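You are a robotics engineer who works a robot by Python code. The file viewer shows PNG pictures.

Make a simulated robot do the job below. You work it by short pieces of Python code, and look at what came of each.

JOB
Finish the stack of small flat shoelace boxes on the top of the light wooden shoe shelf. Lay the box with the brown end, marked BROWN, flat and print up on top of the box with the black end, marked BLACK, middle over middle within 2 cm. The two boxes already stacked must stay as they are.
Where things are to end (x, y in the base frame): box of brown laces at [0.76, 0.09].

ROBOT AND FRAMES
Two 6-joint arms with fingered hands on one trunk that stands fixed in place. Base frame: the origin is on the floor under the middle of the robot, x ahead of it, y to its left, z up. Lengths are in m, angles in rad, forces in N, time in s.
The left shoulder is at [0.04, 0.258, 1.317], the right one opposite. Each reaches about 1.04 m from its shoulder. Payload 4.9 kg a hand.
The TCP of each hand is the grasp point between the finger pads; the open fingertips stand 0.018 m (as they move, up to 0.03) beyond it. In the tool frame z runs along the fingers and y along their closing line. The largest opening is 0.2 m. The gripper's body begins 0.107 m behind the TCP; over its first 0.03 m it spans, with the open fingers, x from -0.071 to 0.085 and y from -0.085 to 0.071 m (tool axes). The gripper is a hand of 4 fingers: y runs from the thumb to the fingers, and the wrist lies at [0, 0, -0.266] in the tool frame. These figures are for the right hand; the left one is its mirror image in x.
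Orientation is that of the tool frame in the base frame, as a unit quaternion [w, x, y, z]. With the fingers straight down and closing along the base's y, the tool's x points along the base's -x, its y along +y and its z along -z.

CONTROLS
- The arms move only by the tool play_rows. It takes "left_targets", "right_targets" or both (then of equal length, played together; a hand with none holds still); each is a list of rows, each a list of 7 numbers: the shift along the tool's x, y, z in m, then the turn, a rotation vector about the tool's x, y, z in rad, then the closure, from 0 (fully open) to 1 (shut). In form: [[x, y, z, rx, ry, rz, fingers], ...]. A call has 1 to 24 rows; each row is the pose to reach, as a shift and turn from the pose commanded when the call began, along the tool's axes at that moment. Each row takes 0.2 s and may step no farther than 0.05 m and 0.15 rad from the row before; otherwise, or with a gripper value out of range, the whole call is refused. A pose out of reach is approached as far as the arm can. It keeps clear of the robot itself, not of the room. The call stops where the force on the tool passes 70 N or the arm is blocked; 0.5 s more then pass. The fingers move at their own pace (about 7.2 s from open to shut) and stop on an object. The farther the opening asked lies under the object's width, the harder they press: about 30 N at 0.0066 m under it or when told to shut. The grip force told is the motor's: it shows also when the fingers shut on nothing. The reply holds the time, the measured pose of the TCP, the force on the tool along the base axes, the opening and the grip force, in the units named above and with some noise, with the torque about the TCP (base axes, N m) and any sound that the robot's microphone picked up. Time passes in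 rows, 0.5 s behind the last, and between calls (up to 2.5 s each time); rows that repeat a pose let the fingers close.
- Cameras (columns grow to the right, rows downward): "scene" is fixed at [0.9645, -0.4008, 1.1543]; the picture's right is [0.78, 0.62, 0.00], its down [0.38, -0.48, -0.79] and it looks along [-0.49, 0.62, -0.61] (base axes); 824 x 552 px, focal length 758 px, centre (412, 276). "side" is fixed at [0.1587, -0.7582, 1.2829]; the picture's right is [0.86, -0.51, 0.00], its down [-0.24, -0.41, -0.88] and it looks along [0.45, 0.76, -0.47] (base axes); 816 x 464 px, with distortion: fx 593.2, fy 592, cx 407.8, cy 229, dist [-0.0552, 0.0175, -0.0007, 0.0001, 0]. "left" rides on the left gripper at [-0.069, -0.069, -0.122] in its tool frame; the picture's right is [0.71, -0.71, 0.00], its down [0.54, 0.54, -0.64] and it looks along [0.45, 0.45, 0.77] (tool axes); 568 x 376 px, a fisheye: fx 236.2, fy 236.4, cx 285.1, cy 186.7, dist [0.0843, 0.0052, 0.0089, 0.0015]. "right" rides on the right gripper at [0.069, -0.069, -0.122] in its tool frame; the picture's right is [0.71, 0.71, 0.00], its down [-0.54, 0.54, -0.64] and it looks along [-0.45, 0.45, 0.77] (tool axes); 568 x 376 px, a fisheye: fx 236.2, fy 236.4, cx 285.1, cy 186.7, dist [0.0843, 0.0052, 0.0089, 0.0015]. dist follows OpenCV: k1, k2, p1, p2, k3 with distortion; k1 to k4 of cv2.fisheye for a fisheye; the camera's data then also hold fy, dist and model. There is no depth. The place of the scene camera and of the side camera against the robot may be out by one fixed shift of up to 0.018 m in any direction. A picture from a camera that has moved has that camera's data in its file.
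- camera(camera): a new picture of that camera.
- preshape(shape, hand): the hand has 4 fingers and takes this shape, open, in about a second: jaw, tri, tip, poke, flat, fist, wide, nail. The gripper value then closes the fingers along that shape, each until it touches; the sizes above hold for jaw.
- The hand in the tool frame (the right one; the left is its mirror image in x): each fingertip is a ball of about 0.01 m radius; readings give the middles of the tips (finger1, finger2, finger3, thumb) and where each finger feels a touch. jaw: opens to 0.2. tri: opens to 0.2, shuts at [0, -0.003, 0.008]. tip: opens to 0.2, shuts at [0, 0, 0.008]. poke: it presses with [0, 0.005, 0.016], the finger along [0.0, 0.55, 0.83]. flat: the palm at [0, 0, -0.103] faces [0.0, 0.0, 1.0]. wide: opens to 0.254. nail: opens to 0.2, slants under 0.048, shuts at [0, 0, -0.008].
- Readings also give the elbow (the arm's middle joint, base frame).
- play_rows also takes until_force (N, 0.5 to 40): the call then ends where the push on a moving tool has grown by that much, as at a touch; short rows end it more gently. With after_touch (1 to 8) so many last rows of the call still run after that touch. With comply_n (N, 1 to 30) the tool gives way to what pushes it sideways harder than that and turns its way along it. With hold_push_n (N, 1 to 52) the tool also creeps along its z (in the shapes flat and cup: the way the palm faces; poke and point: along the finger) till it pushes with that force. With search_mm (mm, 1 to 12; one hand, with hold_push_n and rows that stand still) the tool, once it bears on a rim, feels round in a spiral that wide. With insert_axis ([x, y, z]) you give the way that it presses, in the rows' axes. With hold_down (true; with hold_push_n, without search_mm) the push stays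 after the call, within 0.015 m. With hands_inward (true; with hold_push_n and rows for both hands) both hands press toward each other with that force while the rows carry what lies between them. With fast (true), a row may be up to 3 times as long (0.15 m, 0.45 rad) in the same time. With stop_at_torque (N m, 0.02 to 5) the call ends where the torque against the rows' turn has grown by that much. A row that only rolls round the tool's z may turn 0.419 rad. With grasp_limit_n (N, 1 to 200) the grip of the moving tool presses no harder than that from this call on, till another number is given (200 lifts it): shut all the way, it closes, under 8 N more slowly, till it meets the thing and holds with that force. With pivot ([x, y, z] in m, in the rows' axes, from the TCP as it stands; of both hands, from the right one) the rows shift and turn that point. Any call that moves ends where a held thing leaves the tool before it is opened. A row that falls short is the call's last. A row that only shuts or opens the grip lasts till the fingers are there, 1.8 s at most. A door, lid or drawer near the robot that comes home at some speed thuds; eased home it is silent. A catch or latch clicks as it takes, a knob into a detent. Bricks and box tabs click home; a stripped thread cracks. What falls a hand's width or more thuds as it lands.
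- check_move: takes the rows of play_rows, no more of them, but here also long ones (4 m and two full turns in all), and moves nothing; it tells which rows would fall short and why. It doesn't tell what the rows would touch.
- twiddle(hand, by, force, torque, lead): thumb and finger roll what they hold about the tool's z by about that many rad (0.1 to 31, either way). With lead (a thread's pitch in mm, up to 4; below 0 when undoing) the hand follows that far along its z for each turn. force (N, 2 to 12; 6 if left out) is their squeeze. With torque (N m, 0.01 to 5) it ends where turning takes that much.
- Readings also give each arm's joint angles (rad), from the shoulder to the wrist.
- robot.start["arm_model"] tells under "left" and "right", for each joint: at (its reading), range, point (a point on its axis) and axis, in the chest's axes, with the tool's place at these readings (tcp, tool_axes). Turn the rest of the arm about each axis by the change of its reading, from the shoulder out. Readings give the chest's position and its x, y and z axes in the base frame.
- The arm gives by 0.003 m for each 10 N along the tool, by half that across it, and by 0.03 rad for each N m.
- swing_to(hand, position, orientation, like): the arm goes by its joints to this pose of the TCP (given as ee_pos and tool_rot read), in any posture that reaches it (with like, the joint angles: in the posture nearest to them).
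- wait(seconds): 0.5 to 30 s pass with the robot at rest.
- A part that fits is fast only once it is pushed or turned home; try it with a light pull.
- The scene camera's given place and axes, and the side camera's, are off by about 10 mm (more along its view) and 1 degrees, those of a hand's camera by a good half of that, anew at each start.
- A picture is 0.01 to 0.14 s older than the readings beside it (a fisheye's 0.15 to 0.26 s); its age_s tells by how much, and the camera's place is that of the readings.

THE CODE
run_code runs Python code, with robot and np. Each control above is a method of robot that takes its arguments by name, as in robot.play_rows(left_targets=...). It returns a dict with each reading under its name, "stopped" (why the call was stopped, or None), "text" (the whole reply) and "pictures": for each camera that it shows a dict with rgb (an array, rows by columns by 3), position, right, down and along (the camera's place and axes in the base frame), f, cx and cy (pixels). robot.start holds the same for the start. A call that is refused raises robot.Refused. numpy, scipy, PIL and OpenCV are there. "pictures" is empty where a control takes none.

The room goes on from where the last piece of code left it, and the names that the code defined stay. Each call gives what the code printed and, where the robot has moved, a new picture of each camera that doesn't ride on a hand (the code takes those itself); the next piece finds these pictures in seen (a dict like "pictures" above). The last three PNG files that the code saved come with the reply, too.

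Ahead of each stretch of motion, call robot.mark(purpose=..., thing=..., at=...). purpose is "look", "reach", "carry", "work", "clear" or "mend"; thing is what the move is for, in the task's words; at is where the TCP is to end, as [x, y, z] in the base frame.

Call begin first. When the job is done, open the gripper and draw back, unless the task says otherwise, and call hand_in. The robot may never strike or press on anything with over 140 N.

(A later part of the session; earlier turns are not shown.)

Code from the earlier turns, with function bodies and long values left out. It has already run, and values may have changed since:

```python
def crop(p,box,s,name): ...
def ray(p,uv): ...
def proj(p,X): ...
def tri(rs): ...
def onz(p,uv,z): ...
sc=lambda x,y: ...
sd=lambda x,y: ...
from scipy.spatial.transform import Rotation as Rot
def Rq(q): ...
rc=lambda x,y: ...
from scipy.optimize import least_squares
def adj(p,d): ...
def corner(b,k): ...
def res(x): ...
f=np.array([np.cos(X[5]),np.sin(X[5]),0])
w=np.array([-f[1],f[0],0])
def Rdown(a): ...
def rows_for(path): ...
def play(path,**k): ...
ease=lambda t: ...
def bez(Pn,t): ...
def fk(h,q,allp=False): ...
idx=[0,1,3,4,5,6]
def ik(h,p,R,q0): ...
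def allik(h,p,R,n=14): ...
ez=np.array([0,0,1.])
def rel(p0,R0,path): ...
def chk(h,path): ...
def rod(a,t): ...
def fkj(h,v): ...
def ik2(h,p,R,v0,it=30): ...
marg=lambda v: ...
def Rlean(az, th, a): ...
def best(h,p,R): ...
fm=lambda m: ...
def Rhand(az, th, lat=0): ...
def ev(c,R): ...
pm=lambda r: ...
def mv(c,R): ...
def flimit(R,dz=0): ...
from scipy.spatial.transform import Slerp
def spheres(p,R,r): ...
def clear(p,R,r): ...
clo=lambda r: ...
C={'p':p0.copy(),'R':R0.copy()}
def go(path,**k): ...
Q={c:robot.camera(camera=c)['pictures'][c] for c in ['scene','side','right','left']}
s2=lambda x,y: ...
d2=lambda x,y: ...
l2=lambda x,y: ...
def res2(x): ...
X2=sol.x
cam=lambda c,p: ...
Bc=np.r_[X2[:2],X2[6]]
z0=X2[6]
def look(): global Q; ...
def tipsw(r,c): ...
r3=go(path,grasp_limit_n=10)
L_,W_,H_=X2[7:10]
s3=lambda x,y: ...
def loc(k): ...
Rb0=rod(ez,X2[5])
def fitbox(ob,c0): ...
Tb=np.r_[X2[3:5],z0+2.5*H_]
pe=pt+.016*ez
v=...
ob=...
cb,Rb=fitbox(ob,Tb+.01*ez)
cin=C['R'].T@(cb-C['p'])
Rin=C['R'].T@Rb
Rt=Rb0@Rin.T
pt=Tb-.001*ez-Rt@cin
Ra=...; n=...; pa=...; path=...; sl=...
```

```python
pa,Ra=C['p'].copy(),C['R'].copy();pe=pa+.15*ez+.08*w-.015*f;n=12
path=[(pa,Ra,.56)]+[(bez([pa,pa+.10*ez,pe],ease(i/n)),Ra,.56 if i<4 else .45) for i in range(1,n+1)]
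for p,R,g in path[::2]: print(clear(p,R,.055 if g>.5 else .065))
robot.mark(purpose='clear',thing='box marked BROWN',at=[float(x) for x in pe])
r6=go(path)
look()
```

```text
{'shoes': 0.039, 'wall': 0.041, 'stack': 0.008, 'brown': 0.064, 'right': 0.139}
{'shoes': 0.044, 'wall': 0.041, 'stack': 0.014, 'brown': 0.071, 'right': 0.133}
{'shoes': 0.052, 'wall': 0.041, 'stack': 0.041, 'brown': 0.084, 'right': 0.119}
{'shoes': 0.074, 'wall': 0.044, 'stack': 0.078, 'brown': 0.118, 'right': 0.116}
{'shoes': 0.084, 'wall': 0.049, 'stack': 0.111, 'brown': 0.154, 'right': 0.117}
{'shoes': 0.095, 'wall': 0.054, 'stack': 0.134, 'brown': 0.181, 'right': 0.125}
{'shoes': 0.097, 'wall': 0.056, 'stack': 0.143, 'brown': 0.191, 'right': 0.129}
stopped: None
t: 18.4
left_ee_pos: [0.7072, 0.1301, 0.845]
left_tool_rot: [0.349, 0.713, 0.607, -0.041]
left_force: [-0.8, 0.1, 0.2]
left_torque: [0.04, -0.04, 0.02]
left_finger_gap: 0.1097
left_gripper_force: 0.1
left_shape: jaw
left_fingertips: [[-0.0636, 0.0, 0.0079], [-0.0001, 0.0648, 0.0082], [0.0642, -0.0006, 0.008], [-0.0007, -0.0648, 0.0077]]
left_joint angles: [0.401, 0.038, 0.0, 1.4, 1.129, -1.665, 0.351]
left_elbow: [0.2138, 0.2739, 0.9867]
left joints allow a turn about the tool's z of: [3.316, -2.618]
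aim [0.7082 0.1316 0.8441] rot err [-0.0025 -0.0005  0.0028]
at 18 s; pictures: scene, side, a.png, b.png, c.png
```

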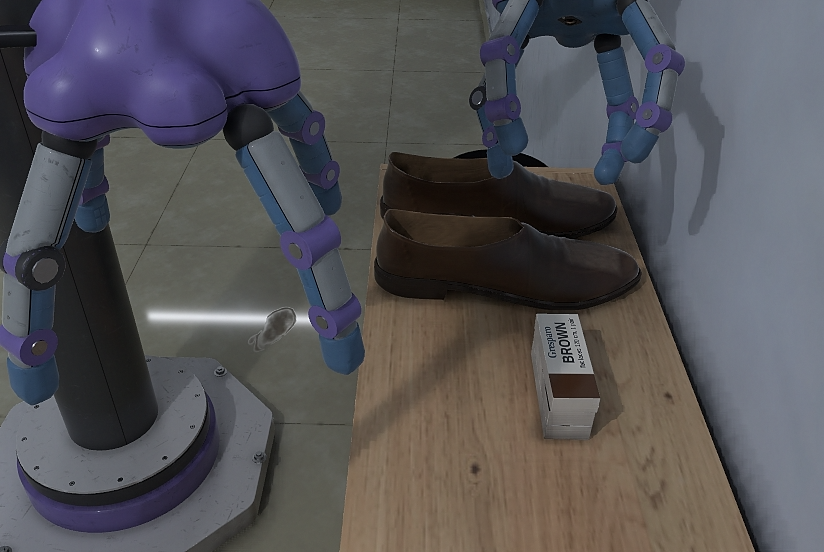

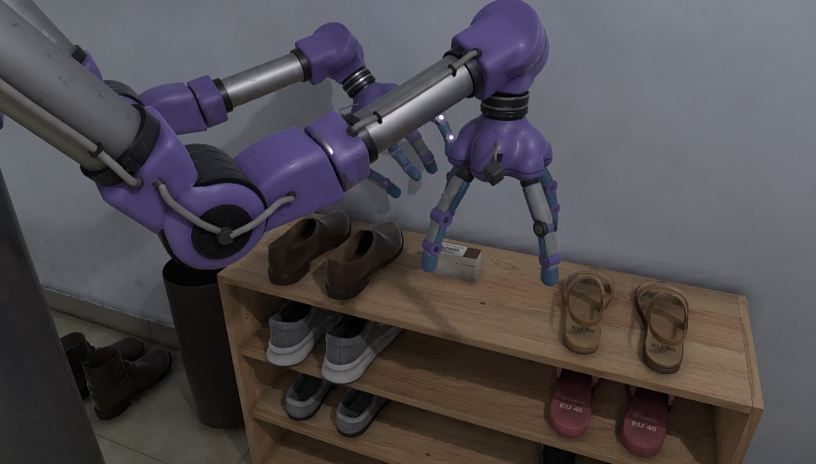

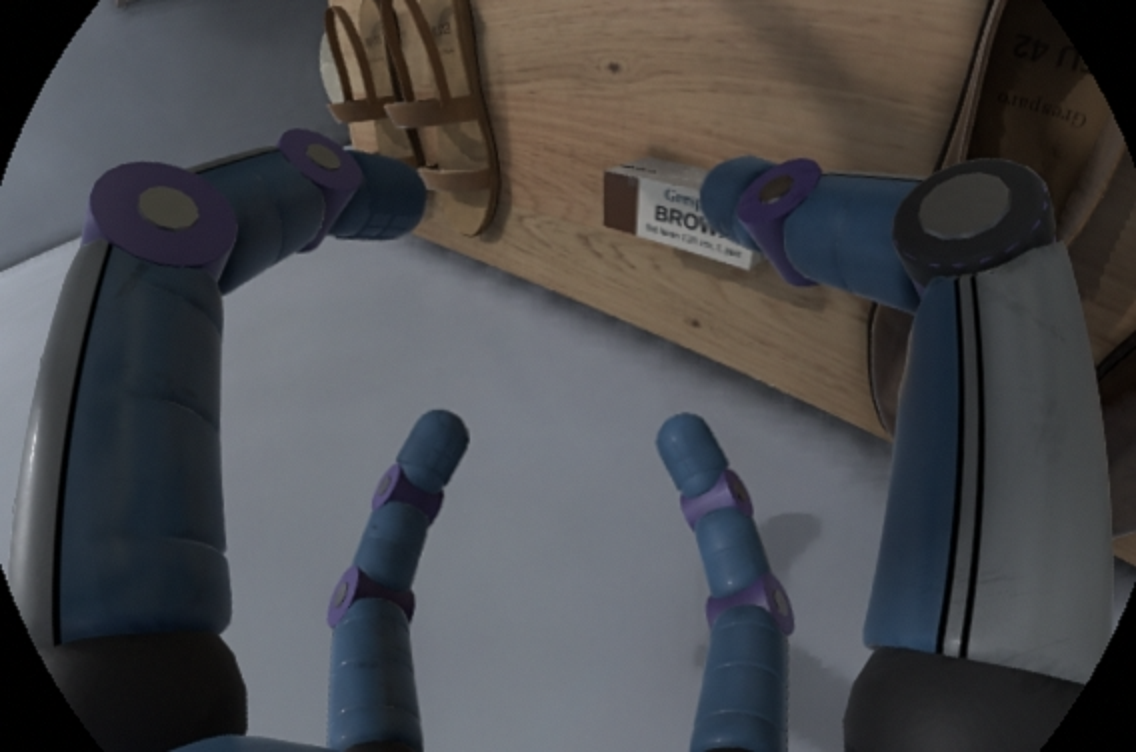

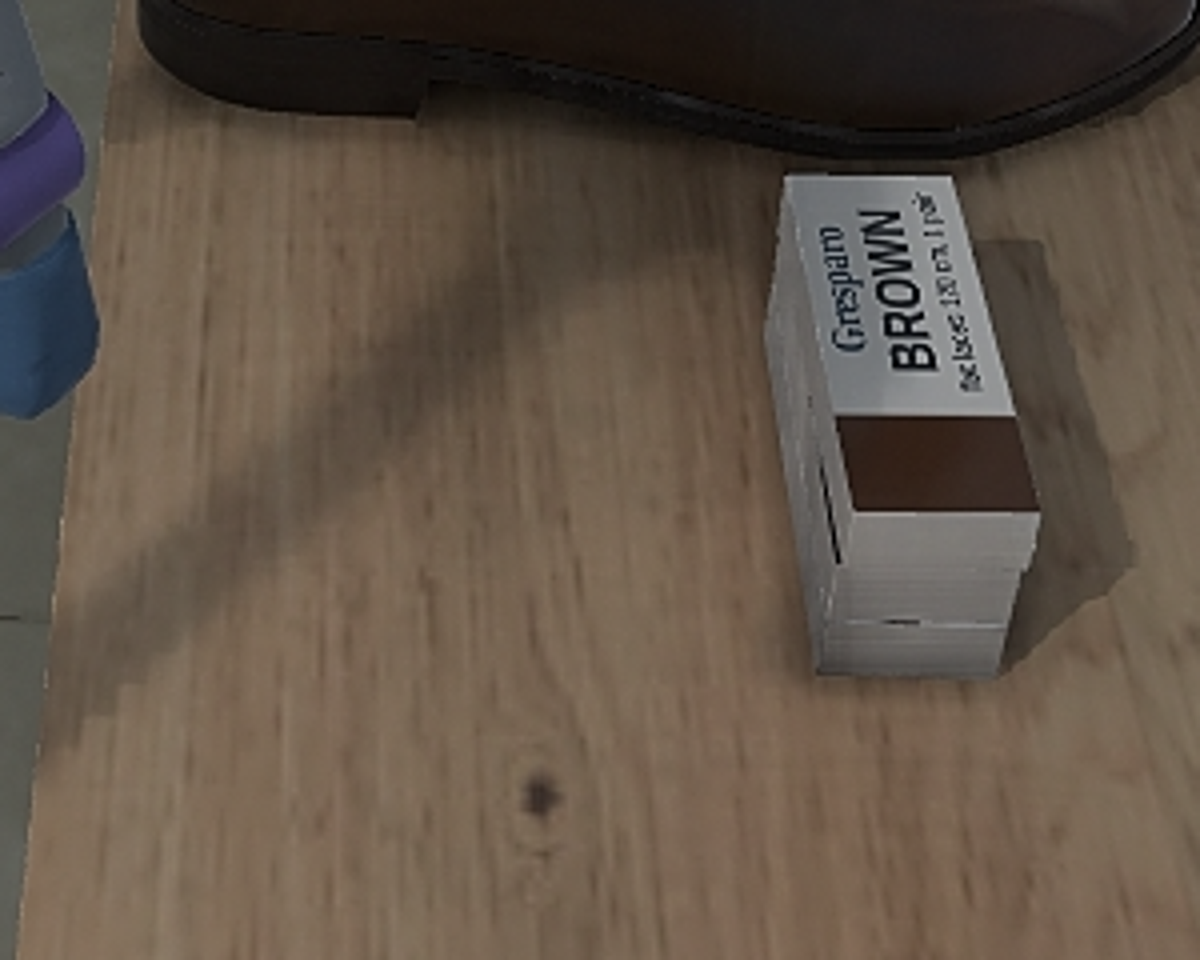

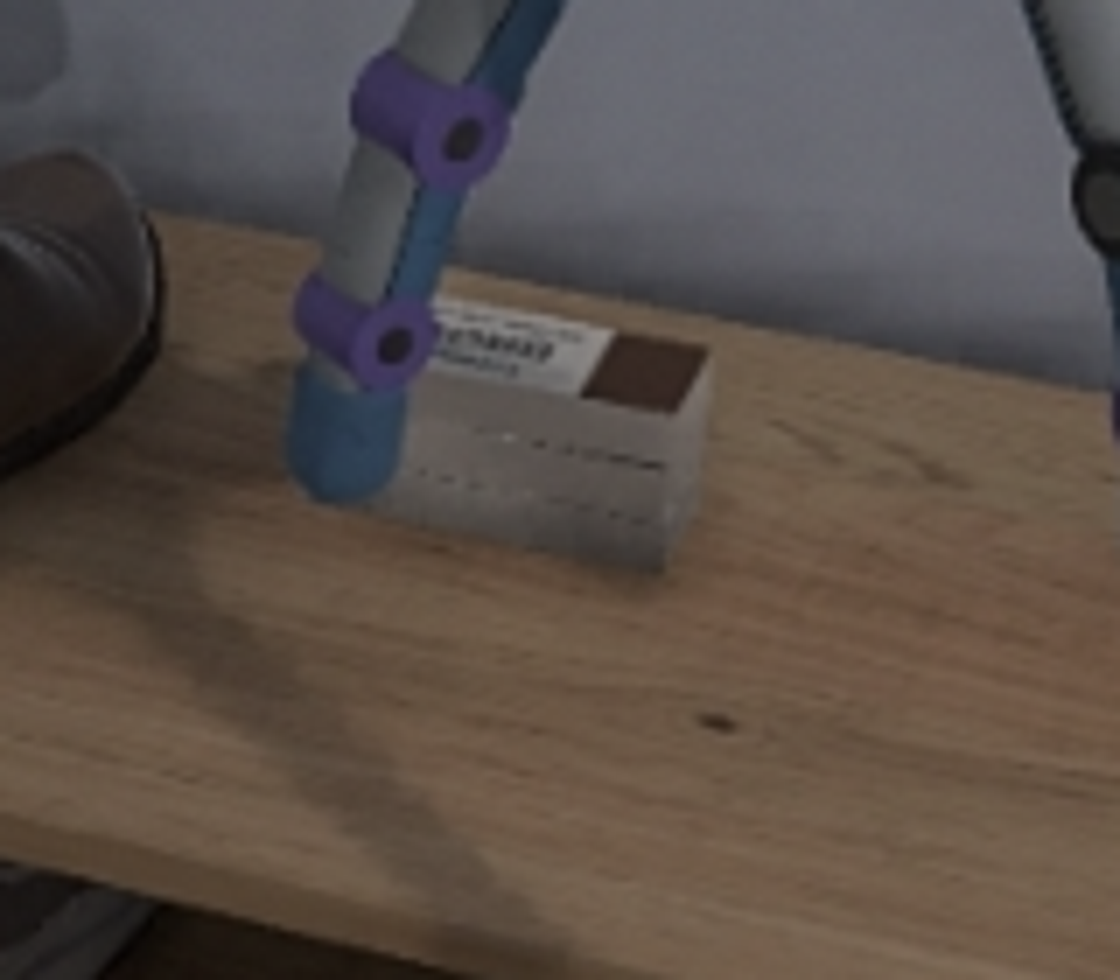

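```python
ob=[('scene','wn',s3(785,175)),('scene','wf',s3(951,176)),('scene','cn',s3(854,511)),('scene','cf',s3(1040,512)),('side','cf',d2(710,348)),('side','cn',d2(677,414)),('left','cn',l2(603,170)),('left','cf',l2(603,226)),('left','wf',l2(750,270))]
cb,Rb=fitbox(ob,Tb);print('offset from middle of BLACK',cb-Tb)
```

```text
centre [0.7587 0.0902 0.6641] pitch,roll,yaw deg [0.1394 0.3012 1.2556] chi2 8.368486486363468 18
bottom corners over shelf [np.float64(0.034), np.float64(0.0338), np.float64(0.0343), np.float64(0.0341)]
offset from middle of BLACK [ 0.0002  0.0006 -0.0004]
at 18 s; pictures: none, as the robot has not moved
```

Request:
hand_in()

```text
Handed in.
```

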